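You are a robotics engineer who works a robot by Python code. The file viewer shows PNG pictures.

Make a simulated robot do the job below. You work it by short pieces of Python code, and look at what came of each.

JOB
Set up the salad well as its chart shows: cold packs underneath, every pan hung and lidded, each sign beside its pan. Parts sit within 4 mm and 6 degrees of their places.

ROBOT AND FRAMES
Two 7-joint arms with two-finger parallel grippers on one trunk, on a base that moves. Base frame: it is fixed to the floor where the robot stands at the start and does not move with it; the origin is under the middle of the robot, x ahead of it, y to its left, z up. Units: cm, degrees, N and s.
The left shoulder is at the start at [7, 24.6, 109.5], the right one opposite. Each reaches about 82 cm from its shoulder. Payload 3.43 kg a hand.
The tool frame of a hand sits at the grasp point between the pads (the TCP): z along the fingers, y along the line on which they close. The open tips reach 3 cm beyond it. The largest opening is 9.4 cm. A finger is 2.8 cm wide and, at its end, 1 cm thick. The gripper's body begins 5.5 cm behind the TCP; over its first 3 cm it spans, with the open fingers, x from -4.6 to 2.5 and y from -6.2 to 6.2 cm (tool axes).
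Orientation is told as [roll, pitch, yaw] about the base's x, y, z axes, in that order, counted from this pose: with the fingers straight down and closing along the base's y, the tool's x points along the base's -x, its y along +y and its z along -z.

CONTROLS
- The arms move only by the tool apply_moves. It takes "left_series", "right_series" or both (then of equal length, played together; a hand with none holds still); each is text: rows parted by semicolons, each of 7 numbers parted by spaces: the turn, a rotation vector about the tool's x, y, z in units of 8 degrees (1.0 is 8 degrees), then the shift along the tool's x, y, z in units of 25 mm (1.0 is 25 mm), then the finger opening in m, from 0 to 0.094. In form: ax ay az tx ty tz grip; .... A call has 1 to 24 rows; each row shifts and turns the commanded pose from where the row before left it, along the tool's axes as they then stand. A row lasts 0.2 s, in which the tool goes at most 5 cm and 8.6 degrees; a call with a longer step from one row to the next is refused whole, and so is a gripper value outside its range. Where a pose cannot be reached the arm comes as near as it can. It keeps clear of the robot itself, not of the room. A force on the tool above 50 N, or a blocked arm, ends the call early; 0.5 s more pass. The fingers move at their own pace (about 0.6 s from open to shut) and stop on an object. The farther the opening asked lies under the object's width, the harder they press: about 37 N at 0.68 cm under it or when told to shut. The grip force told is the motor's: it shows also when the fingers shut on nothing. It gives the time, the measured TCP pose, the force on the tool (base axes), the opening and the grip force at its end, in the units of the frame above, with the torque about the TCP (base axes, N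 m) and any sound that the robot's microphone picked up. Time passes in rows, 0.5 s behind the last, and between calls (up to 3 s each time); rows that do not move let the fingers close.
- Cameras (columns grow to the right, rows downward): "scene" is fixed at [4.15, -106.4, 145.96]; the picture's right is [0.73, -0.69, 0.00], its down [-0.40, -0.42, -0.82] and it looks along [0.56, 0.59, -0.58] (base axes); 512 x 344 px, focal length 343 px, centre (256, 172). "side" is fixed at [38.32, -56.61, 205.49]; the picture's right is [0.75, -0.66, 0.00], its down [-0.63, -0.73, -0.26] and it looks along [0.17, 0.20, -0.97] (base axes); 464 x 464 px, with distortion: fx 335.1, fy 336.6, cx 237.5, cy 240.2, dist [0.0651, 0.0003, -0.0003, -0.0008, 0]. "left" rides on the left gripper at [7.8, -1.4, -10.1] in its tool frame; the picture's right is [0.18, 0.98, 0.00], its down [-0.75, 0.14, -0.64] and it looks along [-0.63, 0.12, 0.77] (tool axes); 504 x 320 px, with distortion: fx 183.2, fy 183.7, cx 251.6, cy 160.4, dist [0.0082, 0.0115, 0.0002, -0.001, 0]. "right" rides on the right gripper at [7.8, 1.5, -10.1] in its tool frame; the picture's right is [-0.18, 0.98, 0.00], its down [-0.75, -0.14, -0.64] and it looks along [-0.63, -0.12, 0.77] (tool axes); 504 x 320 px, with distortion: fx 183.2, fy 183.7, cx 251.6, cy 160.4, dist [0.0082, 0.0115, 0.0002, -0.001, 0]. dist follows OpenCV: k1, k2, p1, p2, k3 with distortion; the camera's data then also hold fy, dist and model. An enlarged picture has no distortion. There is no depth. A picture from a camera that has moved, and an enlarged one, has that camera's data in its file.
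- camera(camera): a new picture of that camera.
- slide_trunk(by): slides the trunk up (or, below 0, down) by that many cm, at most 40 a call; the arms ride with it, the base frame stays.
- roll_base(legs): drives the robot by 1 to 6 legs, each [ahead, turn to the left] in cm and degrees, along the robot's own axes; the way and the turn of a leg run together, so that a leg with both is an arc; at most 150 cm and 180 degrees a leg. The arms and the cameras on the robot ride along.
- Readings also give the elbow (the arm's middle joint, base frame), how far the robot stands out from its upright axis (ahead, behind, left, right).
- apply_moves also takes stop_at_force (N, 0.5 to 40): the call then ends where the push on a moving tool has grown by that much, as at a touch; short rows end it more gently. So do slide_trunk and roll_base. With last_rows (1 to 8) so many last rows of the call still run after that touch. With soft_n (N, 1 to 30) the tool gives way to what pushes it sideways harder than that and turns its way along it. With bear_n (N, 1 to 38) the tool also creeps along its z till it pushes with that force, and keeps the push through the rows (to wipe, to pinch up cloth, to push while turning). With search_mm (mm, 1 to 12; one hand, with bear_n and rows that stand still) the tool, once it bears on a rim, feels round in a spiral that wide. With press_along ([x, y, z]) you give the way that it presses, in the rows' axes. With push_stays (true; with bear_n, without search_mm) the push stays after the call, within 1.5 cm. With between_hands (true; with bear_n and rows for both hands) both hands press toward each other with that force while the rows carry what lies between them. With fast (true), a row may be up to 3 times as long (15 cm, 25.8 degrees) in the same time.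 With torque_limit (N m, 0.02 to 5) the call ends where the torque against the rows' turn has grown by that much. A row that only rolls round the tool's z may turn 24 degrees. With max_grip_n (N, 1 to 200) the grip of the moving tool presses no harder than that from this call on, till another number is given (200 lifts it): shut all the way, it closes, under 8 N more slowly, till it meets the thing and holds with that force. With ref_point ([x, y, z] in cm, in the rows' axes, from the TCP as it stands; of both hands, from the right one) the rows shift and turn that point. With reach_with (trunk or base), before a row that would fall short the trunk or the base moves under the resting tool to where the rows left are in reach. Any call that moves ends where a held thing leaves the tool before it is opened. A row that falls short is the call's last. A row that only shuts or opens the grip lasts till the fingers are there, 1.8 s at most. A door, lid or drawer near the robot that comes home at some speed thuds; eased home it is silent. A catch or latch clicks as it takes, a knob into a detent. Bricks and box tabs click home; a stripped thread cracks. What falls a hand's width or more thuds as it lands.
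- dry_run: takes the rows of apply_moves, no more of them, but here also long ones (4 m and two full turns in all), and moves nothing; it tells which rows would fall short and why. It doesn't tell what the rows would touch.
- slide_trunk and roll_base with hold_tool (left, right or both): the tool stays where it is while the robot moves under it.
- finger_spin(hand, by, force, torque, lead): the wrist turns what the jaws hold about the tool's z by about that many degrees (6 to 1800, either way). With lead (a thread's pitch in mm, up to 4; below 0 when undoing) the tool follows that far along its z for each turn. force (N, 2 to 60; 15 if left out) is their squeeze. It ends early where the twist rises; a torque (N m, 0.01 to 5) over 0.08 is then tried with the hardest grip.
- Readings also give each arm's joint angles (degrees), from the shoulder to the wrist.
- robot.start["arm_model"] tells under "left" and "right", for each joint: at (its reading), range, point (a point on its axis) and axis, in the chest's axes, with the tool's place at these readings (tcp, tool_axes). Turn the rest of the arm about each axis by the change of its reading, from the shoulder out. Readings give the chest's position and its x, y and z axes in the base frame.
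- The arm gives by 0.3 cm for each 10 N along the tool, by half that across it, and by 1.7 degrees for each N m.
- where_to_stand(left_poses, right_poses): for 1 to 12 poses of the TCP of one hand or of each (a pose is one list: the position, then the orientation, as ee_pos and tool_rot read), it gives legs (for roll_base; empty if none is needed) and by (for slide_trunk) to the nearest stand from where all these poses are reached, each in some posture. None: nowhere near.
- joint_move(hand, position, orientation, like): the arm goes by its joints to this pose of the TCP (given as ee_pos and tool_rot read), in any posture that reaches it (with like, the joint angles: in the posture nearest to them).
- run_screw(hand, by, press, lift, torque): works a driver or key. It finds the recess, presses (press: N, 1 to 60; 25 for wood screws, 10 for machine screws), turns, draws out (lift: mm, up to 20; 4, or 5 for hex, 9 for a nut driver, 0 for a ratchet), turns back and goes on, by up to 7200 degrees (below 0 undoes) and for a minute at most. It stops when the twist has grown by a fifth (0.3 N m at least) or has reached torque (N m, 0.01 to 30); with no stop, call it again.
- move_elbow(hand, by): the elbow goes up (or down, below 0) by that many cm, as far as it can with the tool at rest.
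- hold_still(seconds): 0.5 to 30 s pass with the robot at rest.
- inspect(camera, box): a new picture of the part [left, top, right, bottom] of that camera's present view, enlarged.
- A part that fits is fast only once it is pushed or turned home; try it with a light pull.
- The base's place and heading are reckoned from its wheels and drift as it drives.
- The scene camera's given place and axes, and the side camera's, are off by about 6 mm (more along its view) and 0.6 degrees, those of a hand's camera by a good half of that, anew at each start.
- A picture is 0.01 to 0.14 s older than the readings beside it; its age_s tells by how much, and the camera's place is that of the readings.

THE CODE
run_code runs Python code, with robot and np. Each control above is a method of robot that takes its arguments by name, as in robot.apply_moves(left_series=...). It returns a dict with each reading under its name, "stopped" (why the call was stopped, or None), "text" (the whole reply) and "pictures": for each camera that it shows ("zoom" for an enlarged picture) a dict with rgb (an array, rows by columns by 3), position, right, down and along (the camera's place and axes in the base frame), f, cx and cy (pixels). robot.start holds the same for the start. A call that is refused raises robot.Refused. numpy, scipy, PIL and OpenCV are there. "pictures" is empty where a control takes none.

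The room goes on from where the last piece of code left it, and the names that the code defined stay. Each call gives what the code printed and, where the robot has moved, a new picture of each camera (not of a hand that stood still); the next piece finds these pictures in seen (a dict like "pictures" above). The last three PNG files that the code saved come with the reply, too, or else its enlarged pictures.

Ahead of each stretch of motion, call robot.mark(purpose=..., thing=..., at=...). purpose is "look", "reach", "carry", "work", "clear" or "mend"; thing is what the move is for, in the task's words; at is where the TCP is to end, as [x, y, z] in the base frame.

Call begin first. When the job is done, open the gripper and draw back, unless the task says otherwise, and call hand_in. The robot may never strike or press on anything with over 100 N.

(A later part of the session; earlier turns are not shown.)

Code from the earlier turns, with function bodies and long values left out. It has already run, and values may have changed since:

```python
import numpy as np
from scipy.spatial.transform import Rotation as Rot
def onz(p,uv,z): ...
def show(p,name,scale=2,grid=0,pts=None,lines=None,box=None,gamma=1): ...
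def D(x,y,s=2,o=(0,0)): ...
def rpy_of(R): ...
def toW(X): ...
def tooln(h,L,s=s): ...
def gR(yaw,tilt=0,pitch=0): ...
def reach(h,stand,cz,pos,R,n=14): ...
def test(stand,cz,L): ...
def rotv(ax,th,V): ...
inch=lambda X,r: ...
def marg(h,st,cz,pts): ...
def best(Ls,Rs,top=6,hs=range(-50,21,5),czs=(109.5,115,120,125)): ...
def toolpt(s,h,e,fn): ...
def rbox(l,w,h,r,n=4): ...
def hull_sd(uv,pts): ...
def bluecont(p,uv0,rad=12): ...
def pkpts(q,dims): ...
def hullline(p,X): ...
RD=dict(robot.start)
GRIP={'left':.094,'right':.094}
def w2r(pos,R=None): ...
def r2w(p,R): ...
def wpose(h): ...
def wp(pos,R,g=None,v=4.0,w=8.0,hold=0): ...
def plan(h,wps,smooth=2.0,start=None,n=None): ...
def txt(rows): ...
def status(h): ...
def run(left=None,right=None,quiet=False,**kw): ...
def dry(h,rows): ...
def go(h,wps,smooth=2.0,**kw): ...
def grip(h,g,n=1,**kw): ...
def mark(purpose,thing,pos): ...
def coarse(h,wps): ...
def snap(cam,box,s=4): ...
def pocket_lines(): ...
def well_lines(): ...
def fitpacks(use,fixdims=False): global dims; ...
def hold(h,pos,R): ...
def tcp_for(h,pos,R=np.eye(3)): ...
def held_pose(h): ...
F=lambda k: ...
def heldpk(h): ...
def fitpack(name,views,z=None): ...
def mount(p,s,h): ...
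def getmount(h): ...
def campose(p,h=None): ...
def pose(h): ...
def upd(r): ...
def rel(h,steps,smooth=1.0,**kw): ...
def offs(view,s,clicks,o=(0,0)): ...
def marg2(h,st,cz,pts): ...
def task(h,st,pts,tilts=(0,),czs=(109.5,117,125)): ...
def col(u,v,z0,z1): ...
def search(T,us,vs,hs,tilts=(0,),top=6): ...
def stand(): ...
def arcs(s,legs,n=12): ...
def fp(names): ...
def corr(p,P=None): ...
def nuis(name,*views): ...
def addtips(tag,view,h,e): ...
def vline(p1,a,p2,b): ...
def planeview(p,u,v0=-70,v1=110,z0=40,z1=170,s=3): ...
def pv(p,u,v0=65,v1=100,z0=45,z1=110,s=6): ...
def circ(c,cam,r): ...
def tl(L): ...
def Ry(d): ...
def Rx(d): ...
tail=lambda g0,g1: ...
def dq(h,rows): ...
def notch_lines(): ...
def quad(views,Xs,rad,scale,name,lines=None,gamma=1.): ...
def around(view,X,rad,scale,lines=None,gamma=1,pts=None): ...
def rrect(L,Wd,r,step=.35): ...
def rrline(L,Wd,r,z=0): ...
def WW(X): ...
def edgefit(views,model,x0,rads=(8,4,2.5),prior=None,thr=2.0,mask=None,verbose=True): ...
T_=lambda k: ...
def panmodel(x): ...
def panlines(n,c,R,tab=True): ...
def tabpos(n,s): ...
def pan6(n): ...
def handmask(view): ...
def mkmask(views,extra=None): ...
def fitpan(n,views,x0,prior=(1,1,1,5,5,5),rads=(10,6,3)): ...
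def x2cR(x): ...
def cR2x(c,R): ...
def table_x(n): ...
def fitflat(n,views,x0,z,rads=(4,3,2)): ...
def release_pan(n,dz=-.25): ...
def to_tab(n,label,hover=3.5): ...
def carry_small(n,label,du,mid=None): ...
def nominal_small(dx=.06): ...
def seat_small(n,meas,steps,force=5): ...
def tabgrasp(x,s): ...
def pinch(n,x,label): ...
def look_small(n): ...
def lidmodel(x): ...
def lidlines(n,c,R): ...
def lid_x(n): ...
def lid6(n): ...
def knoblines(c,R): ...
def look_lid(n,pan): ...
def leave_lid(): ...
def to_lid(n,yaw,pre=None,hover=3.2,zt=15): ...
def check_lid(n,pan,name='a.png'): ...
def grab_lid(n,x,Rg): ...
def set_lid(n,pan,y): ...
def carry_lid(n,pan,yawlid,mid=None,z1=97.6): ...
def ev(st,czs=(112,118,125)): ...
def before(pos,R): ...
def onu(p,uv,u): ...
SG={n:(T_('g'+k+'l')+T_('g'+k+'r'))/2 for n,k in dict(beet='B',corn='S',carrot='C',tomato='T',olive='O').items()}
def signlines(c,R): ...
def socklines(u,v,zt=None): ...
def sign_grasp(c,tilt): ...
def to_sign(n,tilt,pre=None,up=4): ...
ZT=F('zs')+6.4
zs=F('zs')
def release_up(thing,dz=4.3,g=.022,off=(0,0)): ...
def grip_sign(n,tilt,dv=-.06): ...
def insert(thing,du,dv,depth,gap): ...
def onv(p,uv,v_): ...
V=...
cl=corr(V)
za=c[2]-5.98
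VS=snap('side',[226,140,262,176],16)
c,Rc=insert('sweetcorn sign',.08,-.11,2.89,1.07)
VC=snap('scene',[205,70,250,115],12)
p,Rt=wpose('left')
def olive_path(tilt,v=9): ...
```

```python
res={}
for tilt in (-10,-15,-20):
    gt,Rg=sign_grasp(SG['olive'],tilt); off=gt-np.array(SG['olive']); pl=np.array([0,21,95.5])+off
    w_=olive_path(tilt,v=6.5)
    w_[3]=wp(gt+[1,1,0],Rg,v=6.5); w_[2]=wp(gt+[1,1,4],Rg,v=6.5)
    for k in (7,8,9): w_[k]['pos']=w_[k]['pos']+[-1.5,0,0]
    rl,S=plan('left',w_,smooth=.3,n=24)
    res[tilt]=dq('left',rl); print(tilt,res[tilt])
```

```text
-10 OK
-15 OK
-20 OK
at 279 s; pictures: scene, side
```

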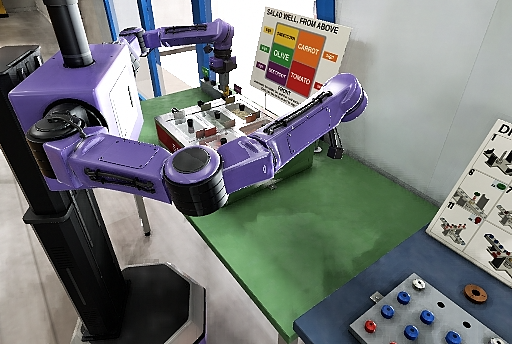

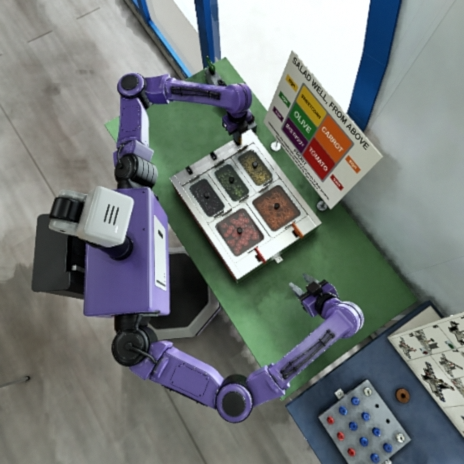

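```python
r=release_up('sweetcorn sign')
SG['olive']=np.array([22.15,57.05,90.02])
V=to_sign('olive',-15)
VS=snap('side',[222,122,250,150],20); show(corr(VS),'c.png',1.2,50,gamma=.7,lines=signlines(np.array([10.8,21.01,95.52]),np.eye(3))+socklines(10.8,21.01))
```

```text
rows 4 clock 280.8 ["left joints allow a turn about the tool's z of: [180.0, -170.0]"]
left well [ 10.98  20.67 100.4 ] rpy [  0.19   0.03 -90.06] open 2.18 gripF 0.0 F [0.0, 0.4, 0.7] T [0.02, 0.02, -0.01] q [121.7, 95.7, 71.7, 113.5, -40.5, -130.2, 5.1] elb [62.25, 20.28, 111.57] chest z 112.33
12 OK [22.15 56.47 90.4 ]
rows 12 clock 283.7 ["left joints allow a turn about the tool's z of: [100.0, -240.0]"]
left well [22.07 56.58 94.5 ] rpy [ -0.25  14.98 -89.78] open 2.18 gripF 0.1 F [0.1, -0.2, -0.6] T [0.01, 0.01, 0.0] q [120.1, 86.2, 56.8, 42.9, -68.7, -103.7, -71.0] elb [65.34, 16.95, 113.27] chest z 112.34
at 284 s; pictures: scene, left, side, a.png, c.png
```

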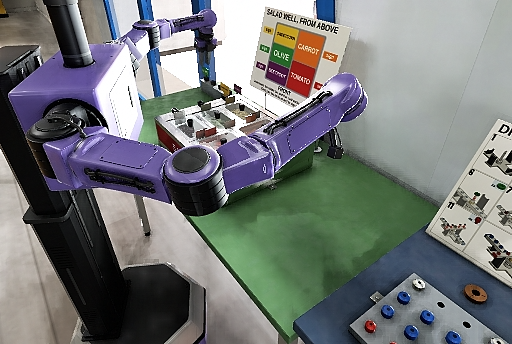

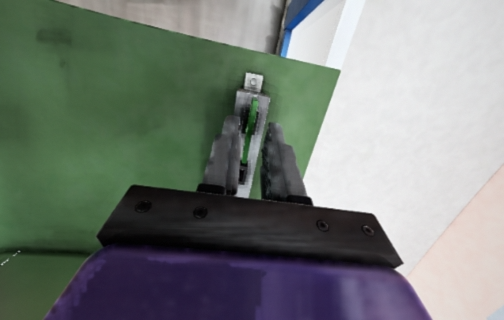

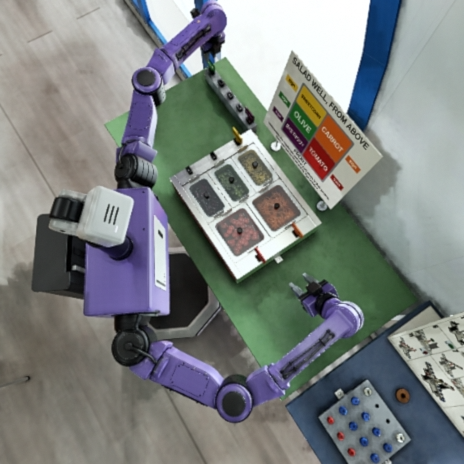

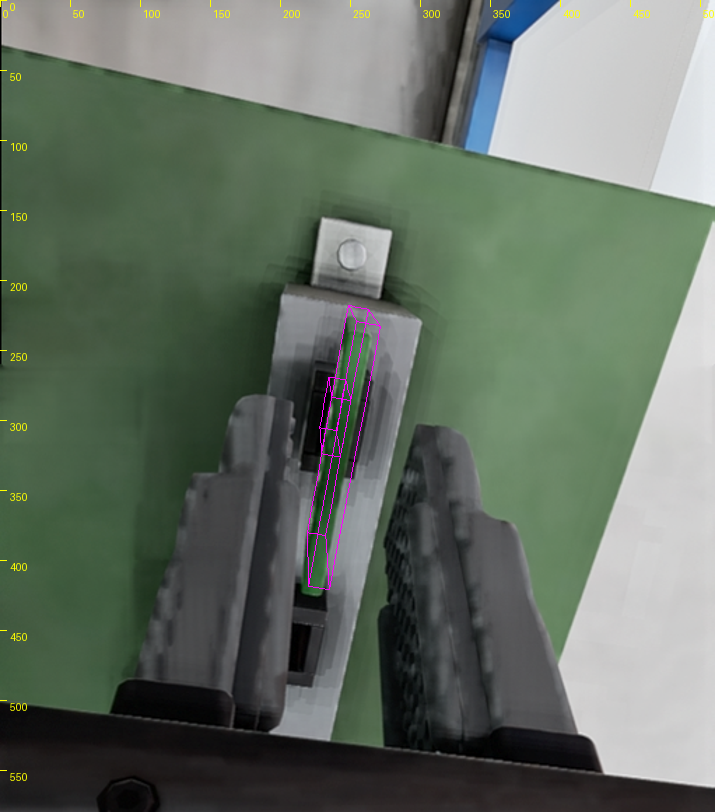

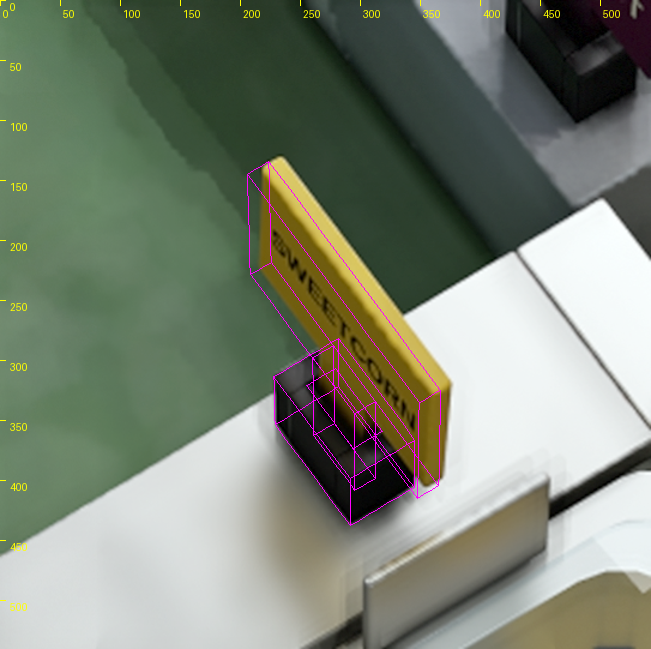

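```python
SG['olive']=np.array([22.2,57.05,90.02])
ok=grip_sign('olive',-15,dv=-.1)
if ok:
    p,Rt=wpose('left')
    ph,Rh=tcp_for('left',[0.05,20.9,ZT+1.1]); print(ph,rpy_of(Rh))
    wps=[wp(p+[0,0,3.5],Rt,v=2.0),wp(p+[-4,-3,8],Rh,v=4),wp([3,32,101.0],Rh,v=4.6),wp(ph+[0,0,1.8],Rh,v=3.5),wp(ph,Rh,v=1.5)]
    rows,S=plan('left',wps,smooth=1.5); t_=dq('left',rows[:24]); print(len(rows),t_)
    if t_=='OK' and len(rows)<=24:
        mark('carry','olive sign',ph+[0,0,-3]); r=run(left=rows)
        c,Rc=held_pose('left'); print(c,Rot.from_matrix(Rc).as_euler('xyz',degrees=True))
        V=snap('left',[232,88,268,140],14); show(corr(V),'a.png',1.2,50,gamma=.55)
        show(corr(V),'b.png',1.2,50,gamma=.55,lines=signlines(c,Rc)+socklines(0,21.01))
        VC=snap('scene',[180,75,225,120],12); show(corr(VC),'c.png',1.4,50,gamma=.7,lines=signlines(c,Rc)+socklines(0,21.01))
```

```text
7 OK
rows 7 clock 285.6 ["left joints allow a turn about the tool's z of: [90.0, -240.0]"]
left well [22.23 56.38 90.27] rpy [  0.16  15.44 -90.25] open 0.78 gripF 36.9 F [-0.6, 0.9, 0.4] T [0.03, 0.06, -0.02] q [114.5, 85.6, 52.3, 43.1, -66.1, -94.1, -73.7] elb [65.43, 16.97, 112.61] chest z 112.34
in hand [ 0.48 -0.    0.39] [165.   0.  90.]
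at 286 s; pictures: scene, left, side
```

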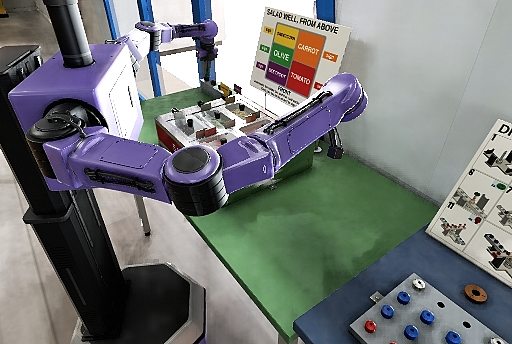

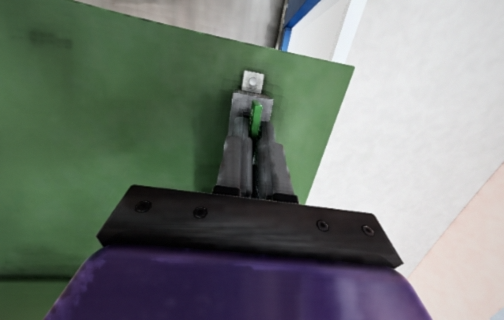

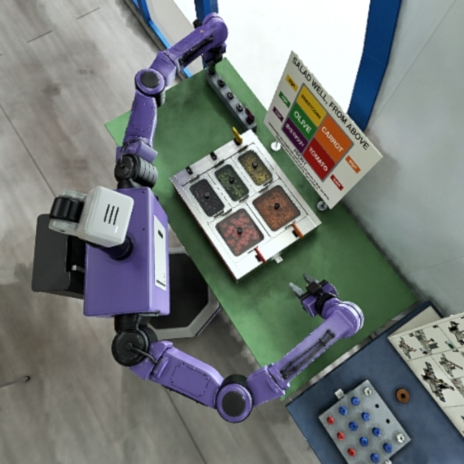

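```python
r=upd(robot.hold_still(seconds=0.5)); status('left')
V=snap('left',[215,85,295,200],7); show(corr(V),'a.png',1.2,50,gamma=.55)
VC=snap('scene',[190,50,226,90],14); show(corr(VC),'c.png',1.4,50,gamma=.7)
```

```text
left well [22.24 56.38 90.27] rpy [  0.15  15.44 -90.25] open 0.78 gripF 36.9 F [-0.4, 0.0, 0.4] T [0.02, 0.03, 0.01] q [114.4, 85.5, 52.3, 43.0, -66.1, -94.0, -73.8] elb [65.43, 16.97, 112.61] chest z 112.34
at 286 s; pictures: scene, side, a.png, c.png
```

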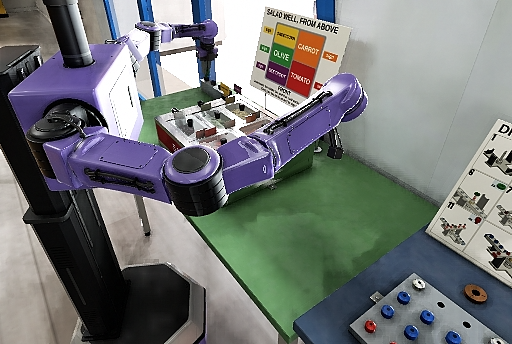

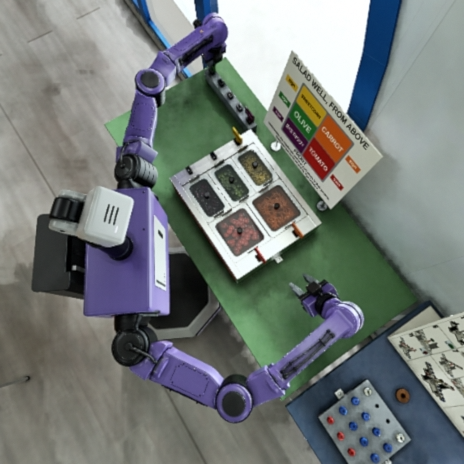

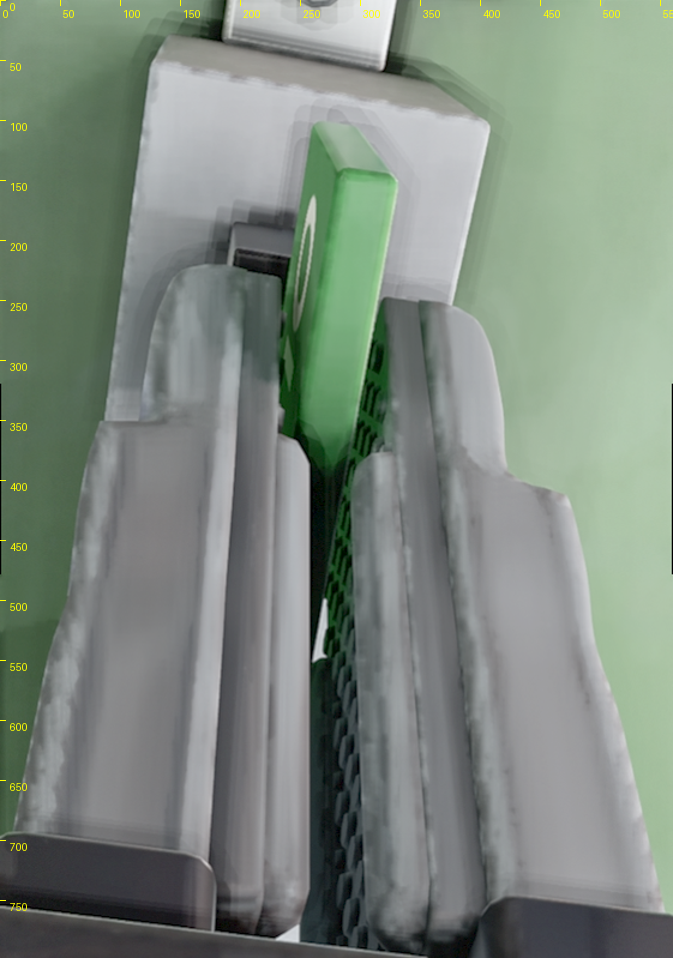

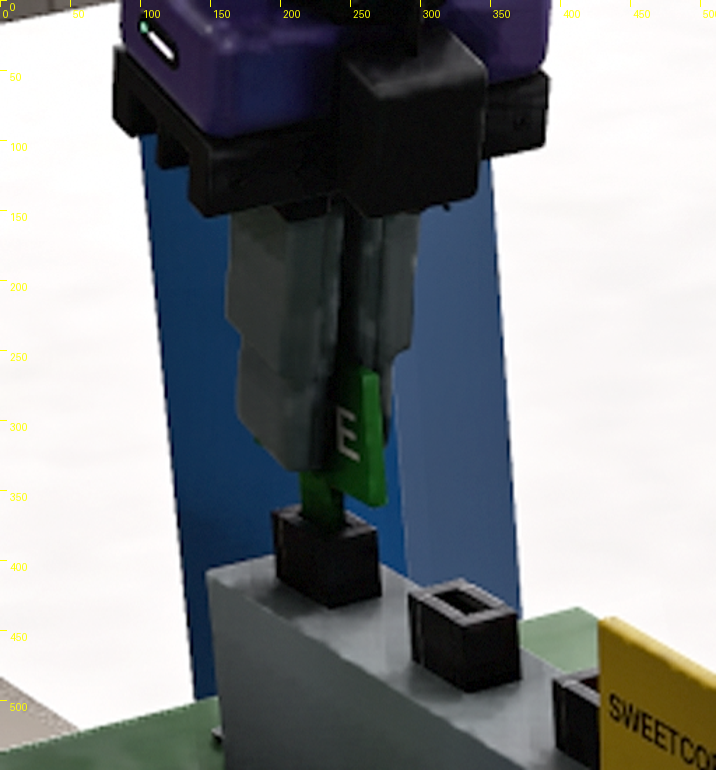

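```python
p,Rt=wpose('left')
GRIP['left']=.013
rows,_=plan('left',[wp(p+[0,.15,.52],Rt,v=.4,g=.013)],smooth=0.3)
rows=np.vstack([np.r_[np.zeros(6),.013],rows]+tail(.013,0.0))
mark('mend','olive sign',p+[0,.15,.52]); r=run(left=rows)
V=snap('left',[215,85,295,200],7); show(corr(V),'a.png',1.2,50,gamma=.55,lines=signlines(np.array([22.22,56.95,90.02]),np.eye(3)))
```

```text
rows 6 clock 288.0 ["left joints allow a turn about the tool's z of: [90.0, -240.0]"]
left well [22.32 56.54 90.84] rpy [  0.4   15.16 -90.19] open 0.4 gripF 36.8 F [0.1, 0.2, 0.4] T [0.03, 0.0, 0.0] q [115.7, 86.0, 52.9, 43.3, -66.7, -95.2, -73.6] elb [65.35, 17.07, 112.61] chest z 112.33
at 288 s; pictures: scene, left, side, a.png
```

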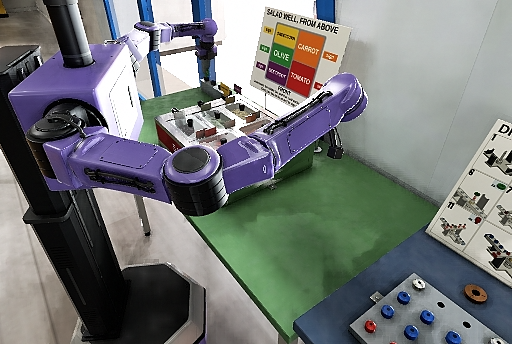

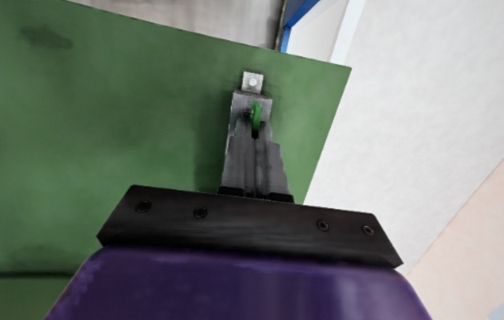

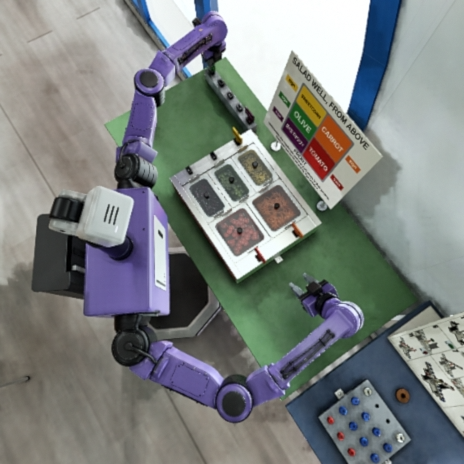

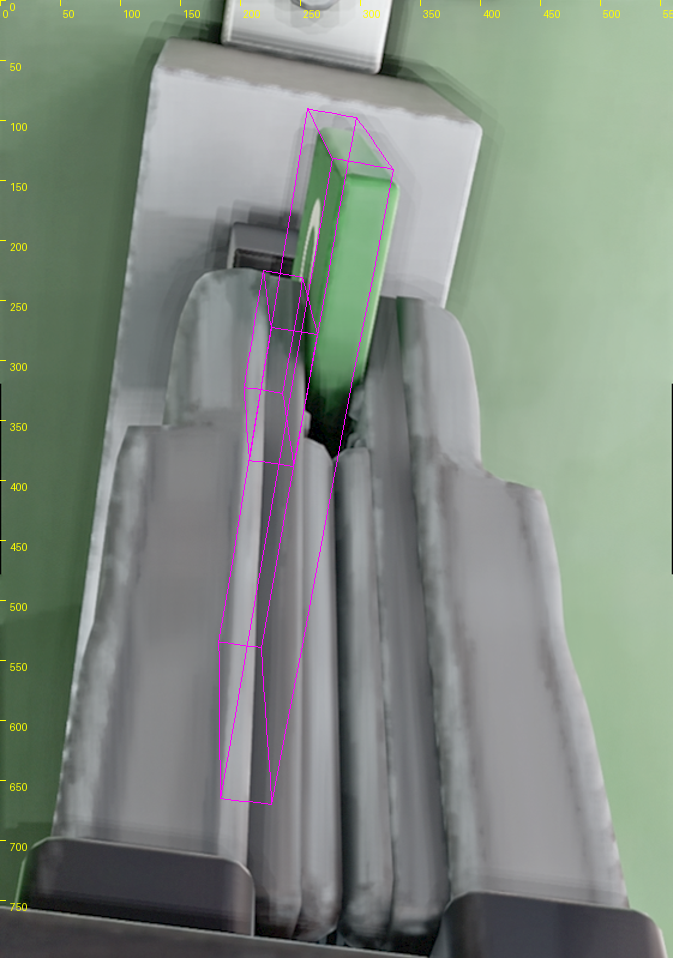

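```python
p,Rt=wpose('left'); _,Rg=sign_grasp(SG['olive'],-15)
hold('left',np.array([p[0],56.95,90.02]),Rt@Rg.T)
ph,Rh=tcp_for('left',[0.05,20.9,ZT+1.1]); print(ph,rpy_of(Rh))
wps=[wp(p+[0,0,3.5],Rt,v=2.0),wp(p+[-4,-3,8],Rh,v=4),wp([3,32,101.4],Rh,v=4.6),wp(ph+[0,0,1.8],Rh,v=3.5),wp(ph,Rh,v=1.5)]
rows,S=plan('left',wps,smooth=1.5); t_=dq('left',rows[:24]); print(len(rows),t_)
if t_=='OK' and len(rows)<=24:
    mark('carry','olive sign',ph+[0,0,-3]); r=run(left=rows)
    c,Rc=held_pose('left'); print(c,Rot.from_matrix(Rc).as_euler('xyz',degrees=True))
    V=snap('left',[232,88,268,140],14); show(corr(V),'a.png',1.2,50,gamma=.55)
    show(corr(V),'b.png',1.2,50,gamma=.55,lines=signlines(c,Rc)+socklines(0,21.01))
    VC=snap('scene',[180,75,225,120],12); show(corr(VC),'c.png',1.4,50,gamma=.7,lines=signlines(c,Rc)+socklines(0,21.01))
```

```text
in hand [ 0.18 -0.01  0.9 ] [165.   0.  90.]
[ 0.06 20.49 99.28] [  0.  15. -90.]
16 OK
rows 16 clock 291.8 ["left joints allow a turn about the tool's z of: [220.0, -160.0]"]
left well [-0.14 20.54 99.34] rpy [ -0.3   14.95 -89.95] open 0.4 gripF 36.7 F [-0.2, -0.1, -0.1] T [-0.01, 0.0, 0.01] q [83.6, 102.4, 106.6, 137.8, -32.4, -141.7, 29.4] elb [59.08, 22.32, 113.75] chest z 112.55
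[-0.15 20.95 98.52] [-0.05  0.29  0.13]
at 292 s; pictures: scene, left, side, a.png, b.png, c.png
```

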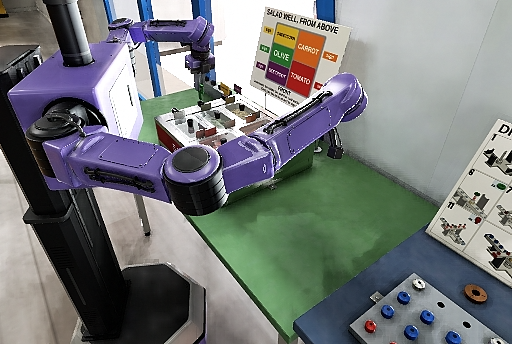

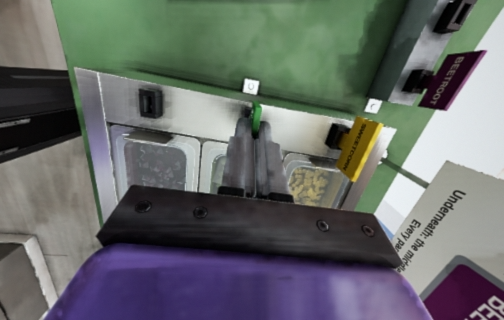

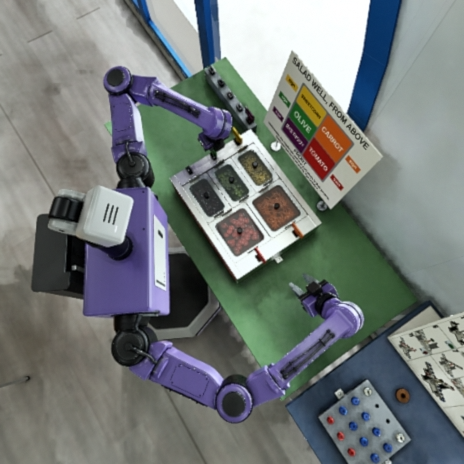

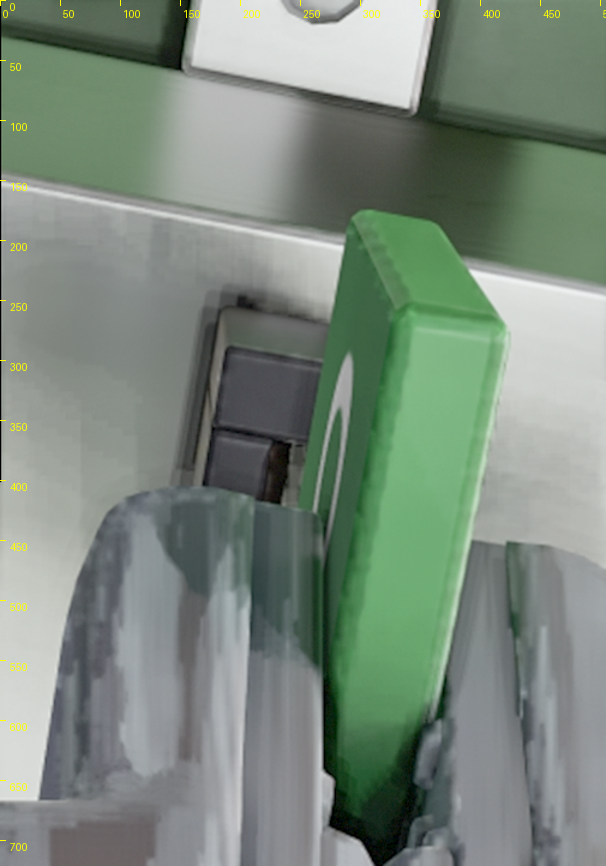

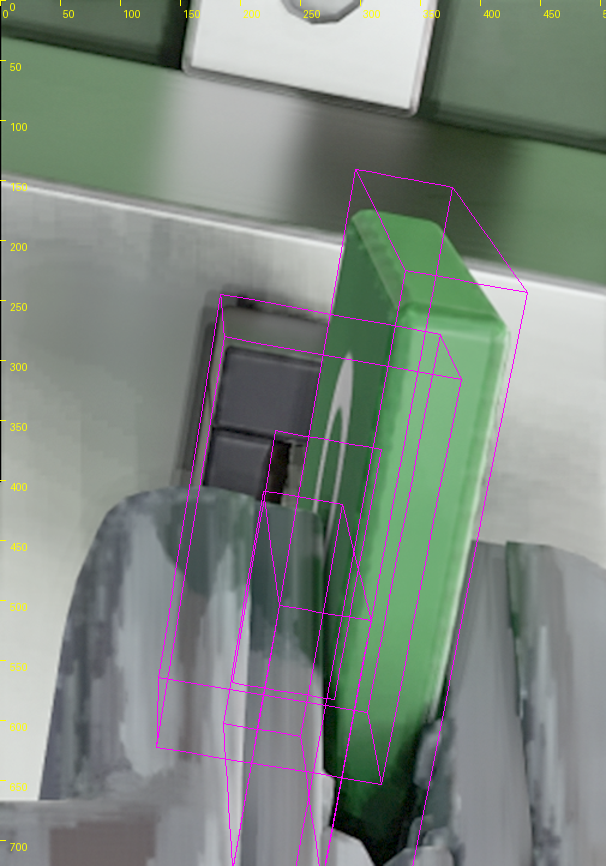

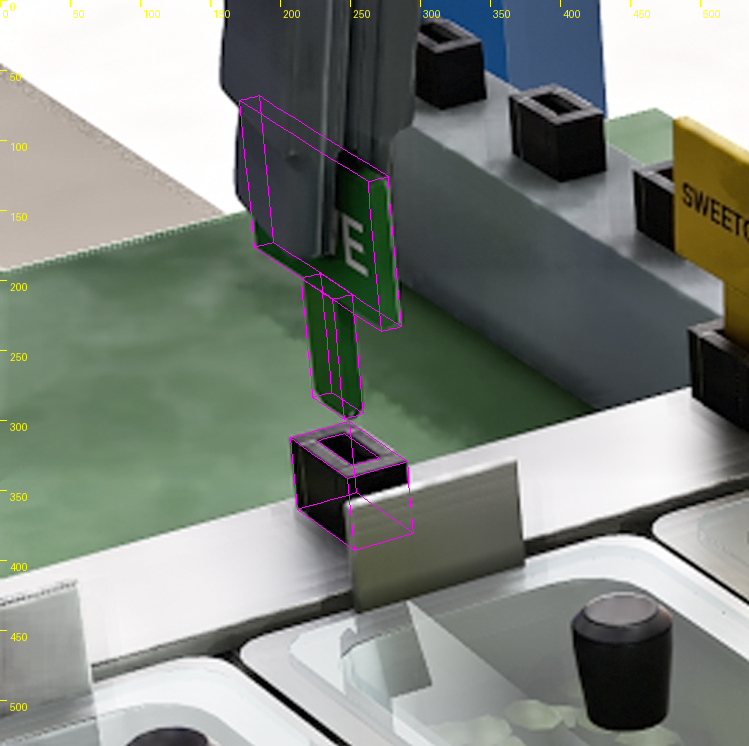

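```python
VS=snap('side',[200,140,226,166],22); show(corr(VS),'c.png',1.3,50,gamma=.55,lines=signlines(c,Rc)+socklines(0,21.01)); show(corr(VS),'b.png',1.3,50,gamma=.55)
cl=corr(V)
print('slot L',[toW(onz(cl,D(x,y,1.2),zs)) for x,y in [(272,438),(213,427),(226,346)]])
print('plate top',[toW(onz(cl,D(x,y,1.2),c[2])) for x,y in [(397,312),(511,328)]])
```

```text
slot L [array([-0.37, 21.81, 90.96]), array([-0.76, 21.81, 90.96]), array([-0.76, 22.34, 90.96])]
plate top [array([-0.41, 23.79, 98.52]), array([ 0.06, 23.81, 98.52])]
at 292 s; pictures: c.png, b.png
```

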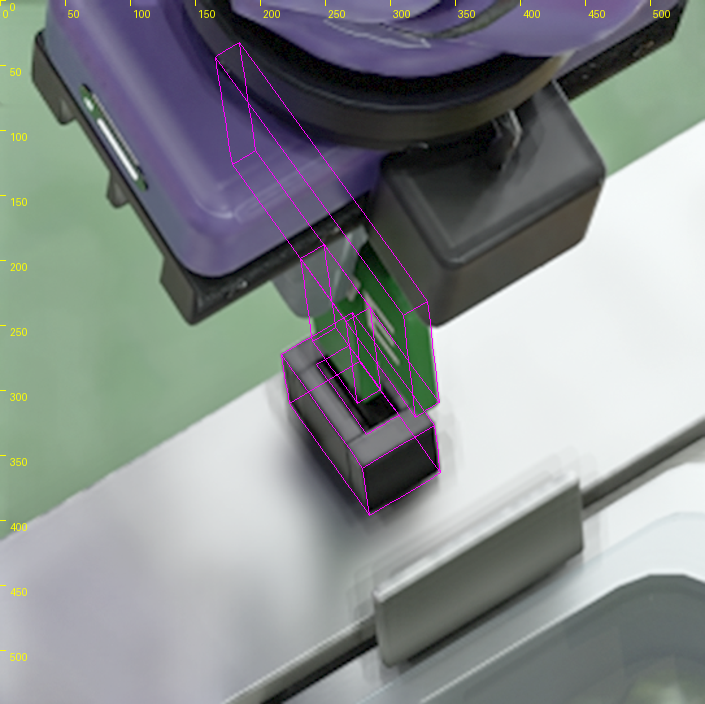

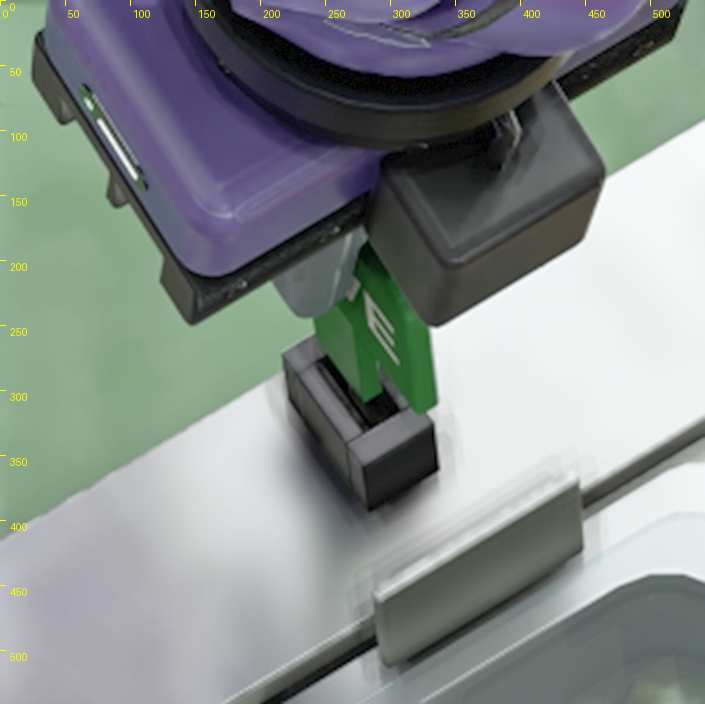

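```python
c,Rc=insert('olive sign',.22,.05,3.04,1.2)
VC=snap('scene',[180,75,225,120],12); show(corr(VC),'c.png',1.4,50,gamma=.7,lines=signlines(np.array([0,21.01,95.52]),np.eye(3))+socklines(0,21.01))
print([ (j['range']) for j in robot.start['arm_model']['left']['joints']] if 'joints' in robot.start['arm_model']['left'] else robot.start['arm_model']['left'])
```

```text
STOPPED stopped in row 11 (left hand): the force on the tool changed by as much as was asked; the commanded pose now lies on the row's line, as far along as the tool got
rows 12 clock 294.5 ["left joints allow a turn about the tool's z of: [220.0, -150.0]", "stopped in row 11 (left hand): the force on the tool changed by as much as was asked; the commanded pose now lies on the row's line, as far along as the tool got"]
left well [ 0.11 20.6  96.39] rpy [ -0.33  15.05 -90.09] open 0.4 gripF 37.4 F [-0.7, 0.6, 0.8] T [0.04, -0.04, 0.0] q [84.1, 103.0, 100.2, 138.1, -42.2, -134.3, 23.9] elb [58.79, 22.39, 113.5] chest z 112.54
sign top [ 0.1  21.01 95.57]
{'at': [152.62, 0.85, -44.98, 74.88, 50.28, -102.21, -11.77], 'range': [[-66.0, 170.0], [-23.0, 147.0], [-147.0, 147.0], [2.0, 144.0], [-164.0, 164.0], [-164.0, 164.0], [-172.0, 172.0]], 'point': [[6.99, 17.71, 0.01], [6.99, 24.63, 0.01], [10.98, 24.76, 7.72], [22.15, 27.15, 24.73], [30.7, 33.99, 26.55], [47.12, 49.6, 24.47], [47.12, 49.6, 18.97]], 'axis': [[0.0, -1.0, 0.0], [-0.888, 0.0, 0.4598], [-0.4597, -0.0148, -0.888], [-0.6326, 0.7072, 0.3157], [-0.7217, -0.6862, 0.0913], [0.1764, -0.8479, 0.5], [-0.0002, -0.0002, 1.0]], 'slides': [False, False, False, False, False, False, False], 'tcp': [47.12, 49.6, 5.47], 'tool_axes': [[-1.0, 0.0001, -0.0002], [0.0001, 1.0, 0.0002], [0.0002, 0.0002, -1.0]]}
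at 294 s; pictures: scene, left, side, c.png
```

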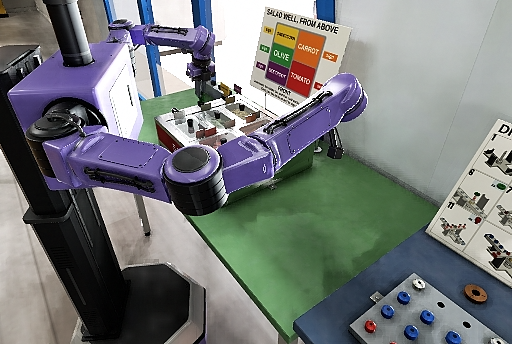

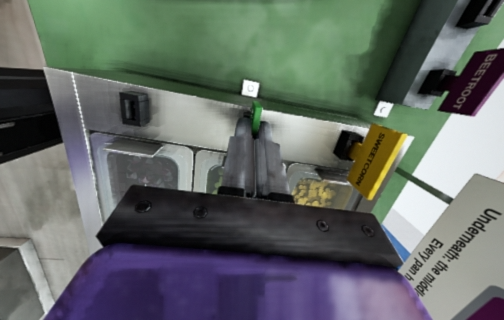

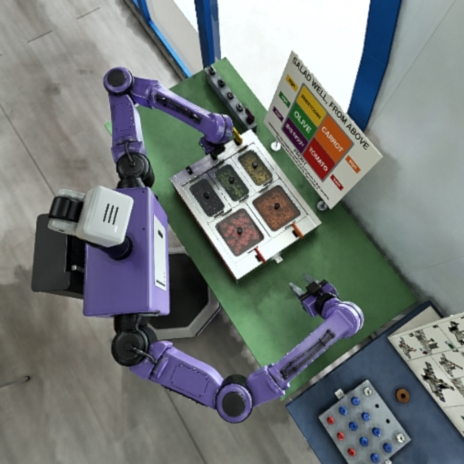

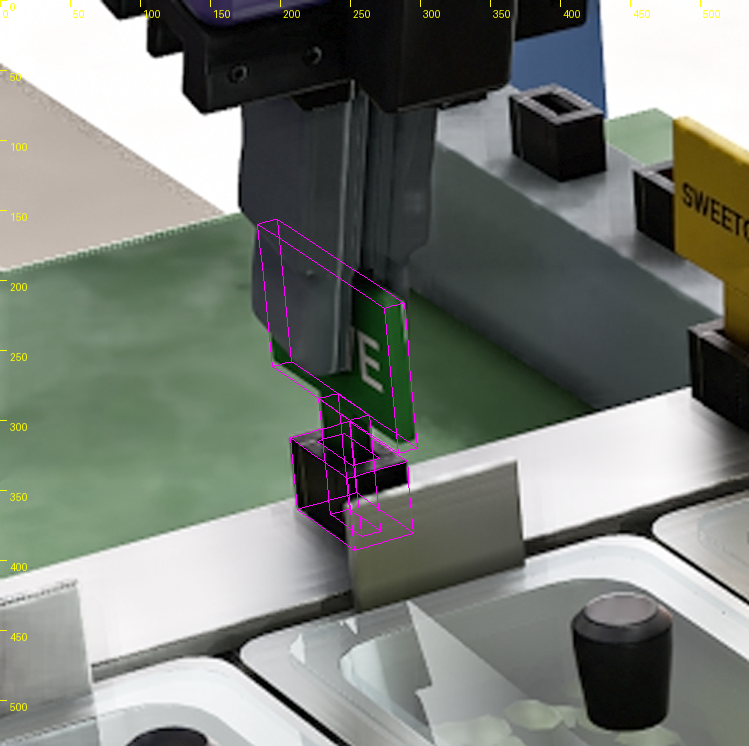

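```python
p,Rt=wpose('left'); s=stand(); print(s)
hd=np.radians(-29.7); fw=np.array([np.cos(hd),np.sin(hd),0])
gt,Rg=sign_grasp(SG['beet'],0)
for back in (0,10,13,16,19):
    o=fw*back
    w_=[wp(p+[0,0,4.3],Rt,v=6,w=15),wp([12,29,100.5],Rg,v=6,w=15),wp(gt+[0,0,4],Rg,v=6),wp(gt,Rg,v=6),wp(gt+[0,0,4],Rg,v=6),wp(gt+[-3,2,10],Rg,v=6),
        wp(np.array([-10.8,25,101])+o,Rg,v=6),wp(np.array([-10.8,21,100])+o,Rg,v=6),wp(np.array([-10.8,21,96])+o,Rg,v=6),wp(np.array([-10.8,21,101])+o,Rg,v=6)]
    rl,S=plan('left',w_,smooth=.3,n=24); print(back,dq('left',rl))
print(robot.start['text'][:1500])
print([ (k,v) for k,v in RD.items() if 'stand' in k or 'robot' in k])
```

```text
[-46.08   0.06 -29.66]
0 left hand would fall short: row 19, 20, 21, 22 (row 19: joint 4 at its end (1 is at the shoulder); short by 0.8 cm and 0.0 degrees; no clear posture reaches the last pose from here; it does with the base -10.0 cm ahead and 0.0 to 
10 OK
13 OK
16 OK
19 OK
clock: 0.0
left_ee_pos: [47.18, 49.57, 114.94]
left_tool_rot: [0.0, 0.0, 0.0]
left_force: [-0.4, -1.2, 0.5]
left_ft_torque: [0.03, 0.01, -0.01]
left_opening: 9.4
left_finger_force: 0.0
left_joint angles: [152.6, 0.8, -45.0, 74.9, 50.3, -102.2, -11.8]
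left_elbow: [22.0, 27.45, 134.33]
right_ee_pos: [39.36, -27.56, 117.71]
right_tool_rot: [0.0, -0.1, 0.1]
right_force: [-0.5, 0.2, -0.3]
right_ft_torque: [-0.01, 0.0, -0.04]
right_opening: 9.39
right_finger_force: 0.1
right_joint angles: [169.6, 52.1, 41.7, 106.2, -0.7, -126.5, 83.4]
right_elbow: [12.65, -46.39, 128.07]
trunk travel left (down, up): [-67.5, 16.5]
robot x, y, heading: [-0.27, -0.09, 0.1]
stands out: [52.3, 27.2, 55.8, 54.3]
chest position: [-0.03, -0.02, 109.45]
chest axes: [[1.0, 0.0, -0.0001], [0.0, 1.0, 0.0], [0.0001, 0.0, 1.0]]
[('robot x, y, heading', [23.67, -17.94, -37.3]), ('stands out', [66.8, 27.2, 60.3, 46.2])]
at 294 s; pictures: scene, side
```

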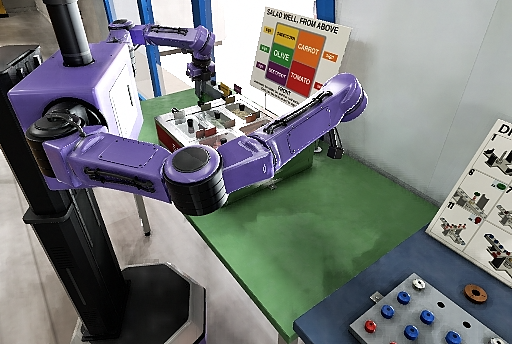

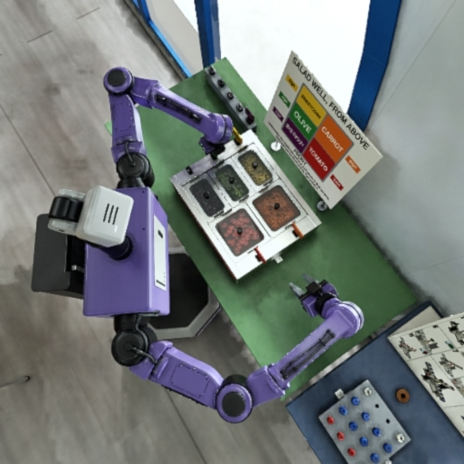

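```python
r=release_up('olive sign',dz=4.2)
V=to_sign('beet',0,pre=[wp([12,30,100.8],gR(-90),v=4.0,w=6)])
VS=snap('side',[200,138,228,166],20); show(corr(VS),'c.png',1.2,50,gamma=.7,lines=signlines(np.array([0,21.01,95.52]),np.eye(3))+socklines(0,21.01))
```

```text
rows 4 clock 296.1 ["left joints allow a turn about the tool's z of: [220.0, -150.0]"]
left well [  0.2   20.51 100.53] rpy [ -0.28  14.98 -90.  ] open 2.18 gripF 0.2 F [-0.6, -0.1, 0.7] T [0.0, 0.02, 0.03] q [83.6, 101.5, 109.1, 136.6, -27.6, -145.8, 32.5] elb [59.44, 22.21, 113.75] chest z 112.55
10 OK [22.26 29.03 90.41]
rows 10 clock 298.6 ["left joints allow a turn about the tool's z of: [140.0, -200.0]"]
left well [22.35 29.2  94.46] rpy [ -0.04   0.03 -90.1 ] open 2.18 gripF 0.1 F [0.2, -0.2, -0.6] T [0.03, -0.06, 0.02] q [93.9, 86.2, 87.5, 81.3, -53.8, -111.6, -29.1] elb [65.61, 17.23, 112.63] chest z 112.55
at 299 s; pictures: scene, left, side, a.png, c.png
```

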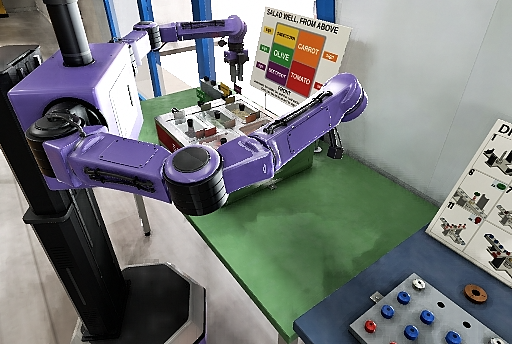

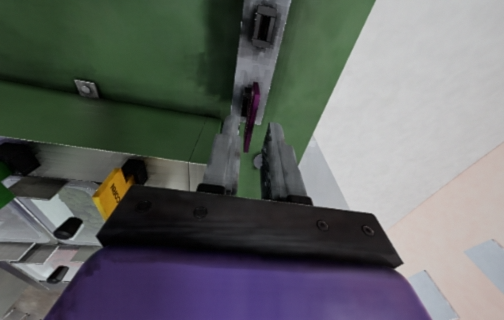

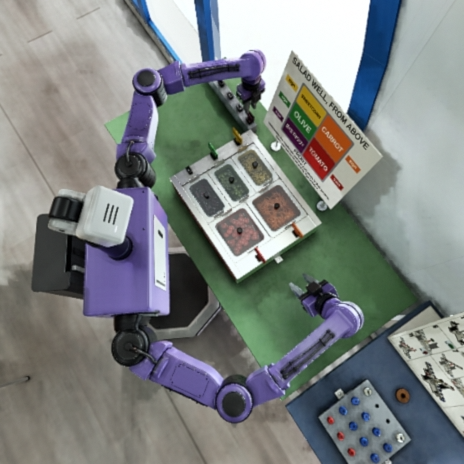

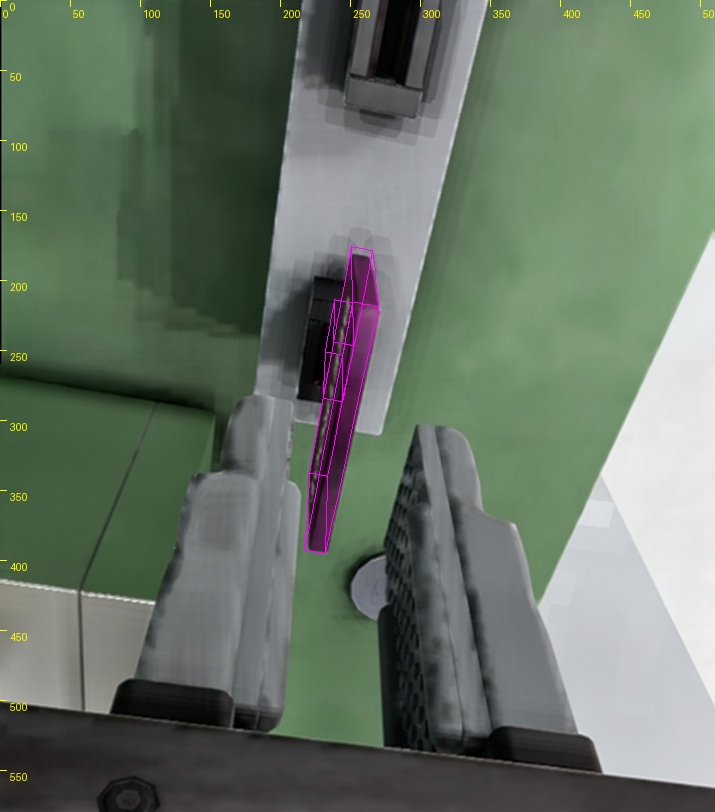

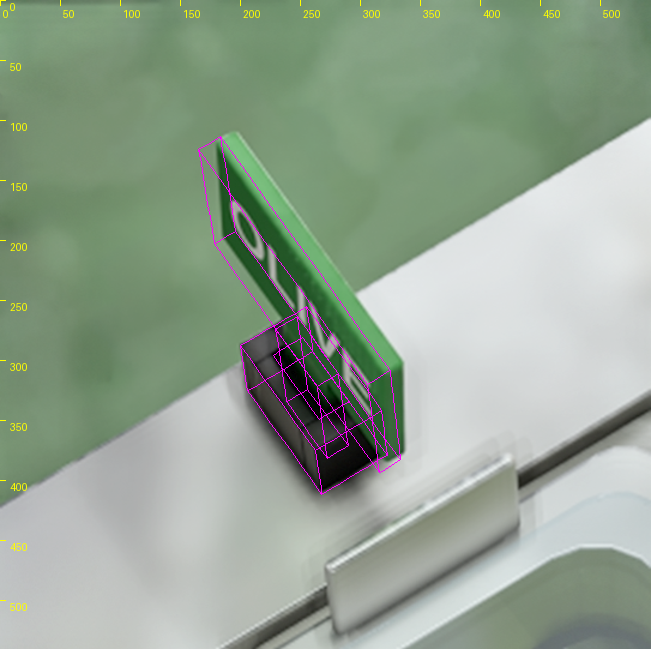

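```python
SG['beet']=np.array(SG['beet'],float)+[.03,0,0]
ok=grip_sign('beet',0,dv=-.03)
if ok:
    p,Rt=wpose('left'); _,Rh=tcp_for('left',[0,0,0])
    wps=[wp(p+[0,0,3.5],Rt,v=2.0),wp(p+[-2,2,8.5],Rh,v=4),wp([14,32,101.3],Rh,v=4.4),wp([4,31,101.3],Rh,v=4.4)]
    rows,S=plan('left',wps,smooth=1.5); t_=dq('left',rows[:24]); print(len(rows),t_)
    if t_=='OK':
        mark('carry','beetroot sign',[-10.8,21,96]); r=run(left=rows)
        if not r['stopped'] and RD['left_opening']>.3:
            r=upd(robot.roll_base(legs=[[-13,0]])); print(r['stopped'],stand()); status('left'); status('right')
            V=snap('left',[60,100,400,220],3); show(corr(V),'a.png',1.0,50,gamma=.7,lines=socklines(-10.8,21.01)+socklines(0,21.01)+socklines(10.8,21.01)+well_lines())
```

```text
7 OK
rows 7 clock 300.6 ["left joints allow a turn about the tool's z of: [140.0, -200.0]"]
left well [22.21 28.86 90.5 ] rpy [ -0.12  -0.   -90.14] open 0.37 gripF 37.8 F [-1.4, -0.4, 0.5] T [0.05, 0.06, 0.02] q [91.0, 85.9, 84.1, 81.4, -57.2, -103.0, -32.9] elb [65.62, 16.9, 112.13] chest z 112.55
in hand [ 0.14 -0.    0.49] [180.   0.  90.]
9 OK
rows 9 clock 303.0 ["left joints allow a turn about the tool's z of: [190.0, -220.0]"]
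left well [  3.9   30.97 101.24] rpy [  0.32  -0.13 -89.67] open 0.37 gripF 36.8 F [-0.1, -1.1, -0.6] T [0.02, 0.0, 0.0] q [97.5, 119.4, 98.1, 123.8, -37.5, -131.1, -7.6] elb [50.89, 25.28, 111.97] chest z 112.91
None [-56.77   6.07 -29.63]
left well [ -6.87  37.12 101.11] rpy [  0.14   0.09 -89.61] open 0.37 gripF 36.6 F [0.3, -0.5, -0.7] T [0.03, 0.0, -0.03] q [97.4, 119.4, 98.1, 123.7, -37.4, -131.1, -7.6] elb [41.01, 32.82, 111.58] chest z 112.88
right well [-14.91 -31.23 103.89] rpy [  0.17 -40.21  90.35] open 4.05 gripF 0.2 F [0.3, 0.0, 0.4] T [0.04, 0.01, 0.07] q [90.0, 35.6, 99.6, 71.2, -15.2, -114.5, -42.1] elb [16.11, -61.37, 113.24] chest z 112.88
at 304 s; pictures: scene, right, left, side, a.png
```

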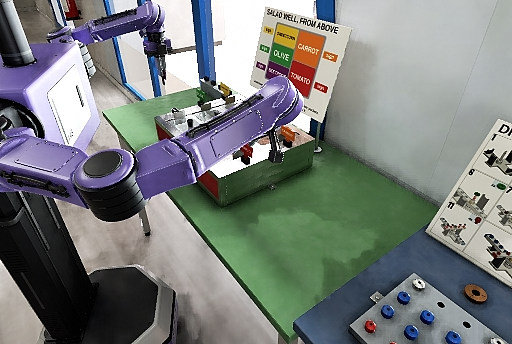

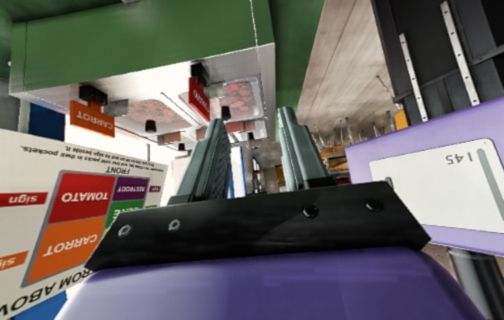

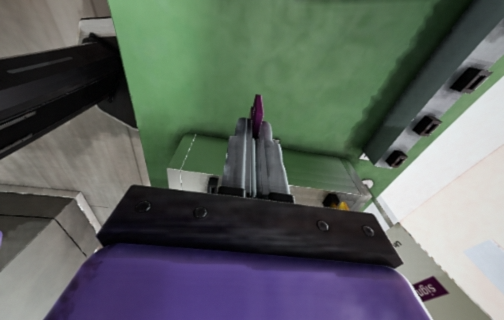

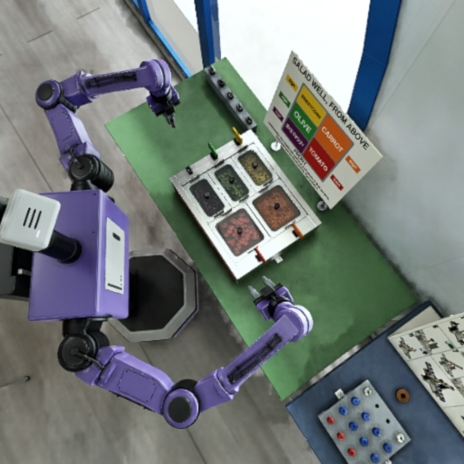

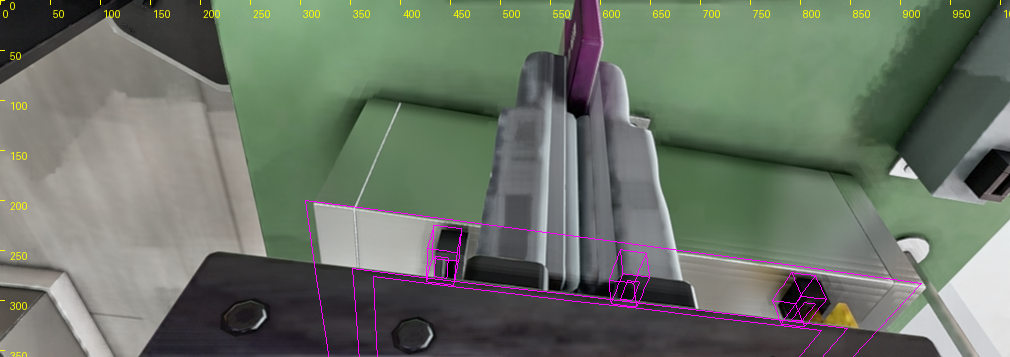

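```python
V=snap('left',[150,155,230,200],10); show(corr(V),'a.png',1.2,50,gamma=.7,lines=socklines(-10.8,21.01)+well_lines())
p,Rt=wpose('left'); c,Rc=held_pose('left'); print(c)
VS=snap('side',[150,90,200,140],12); show(corr(VS),'c.png',1.2,50,gamma=.7,lines=signlines(c,Rc))
```

```text
[ -6.87  37.27 100.62]
at 304 s; pictures: a.png, c.png
```

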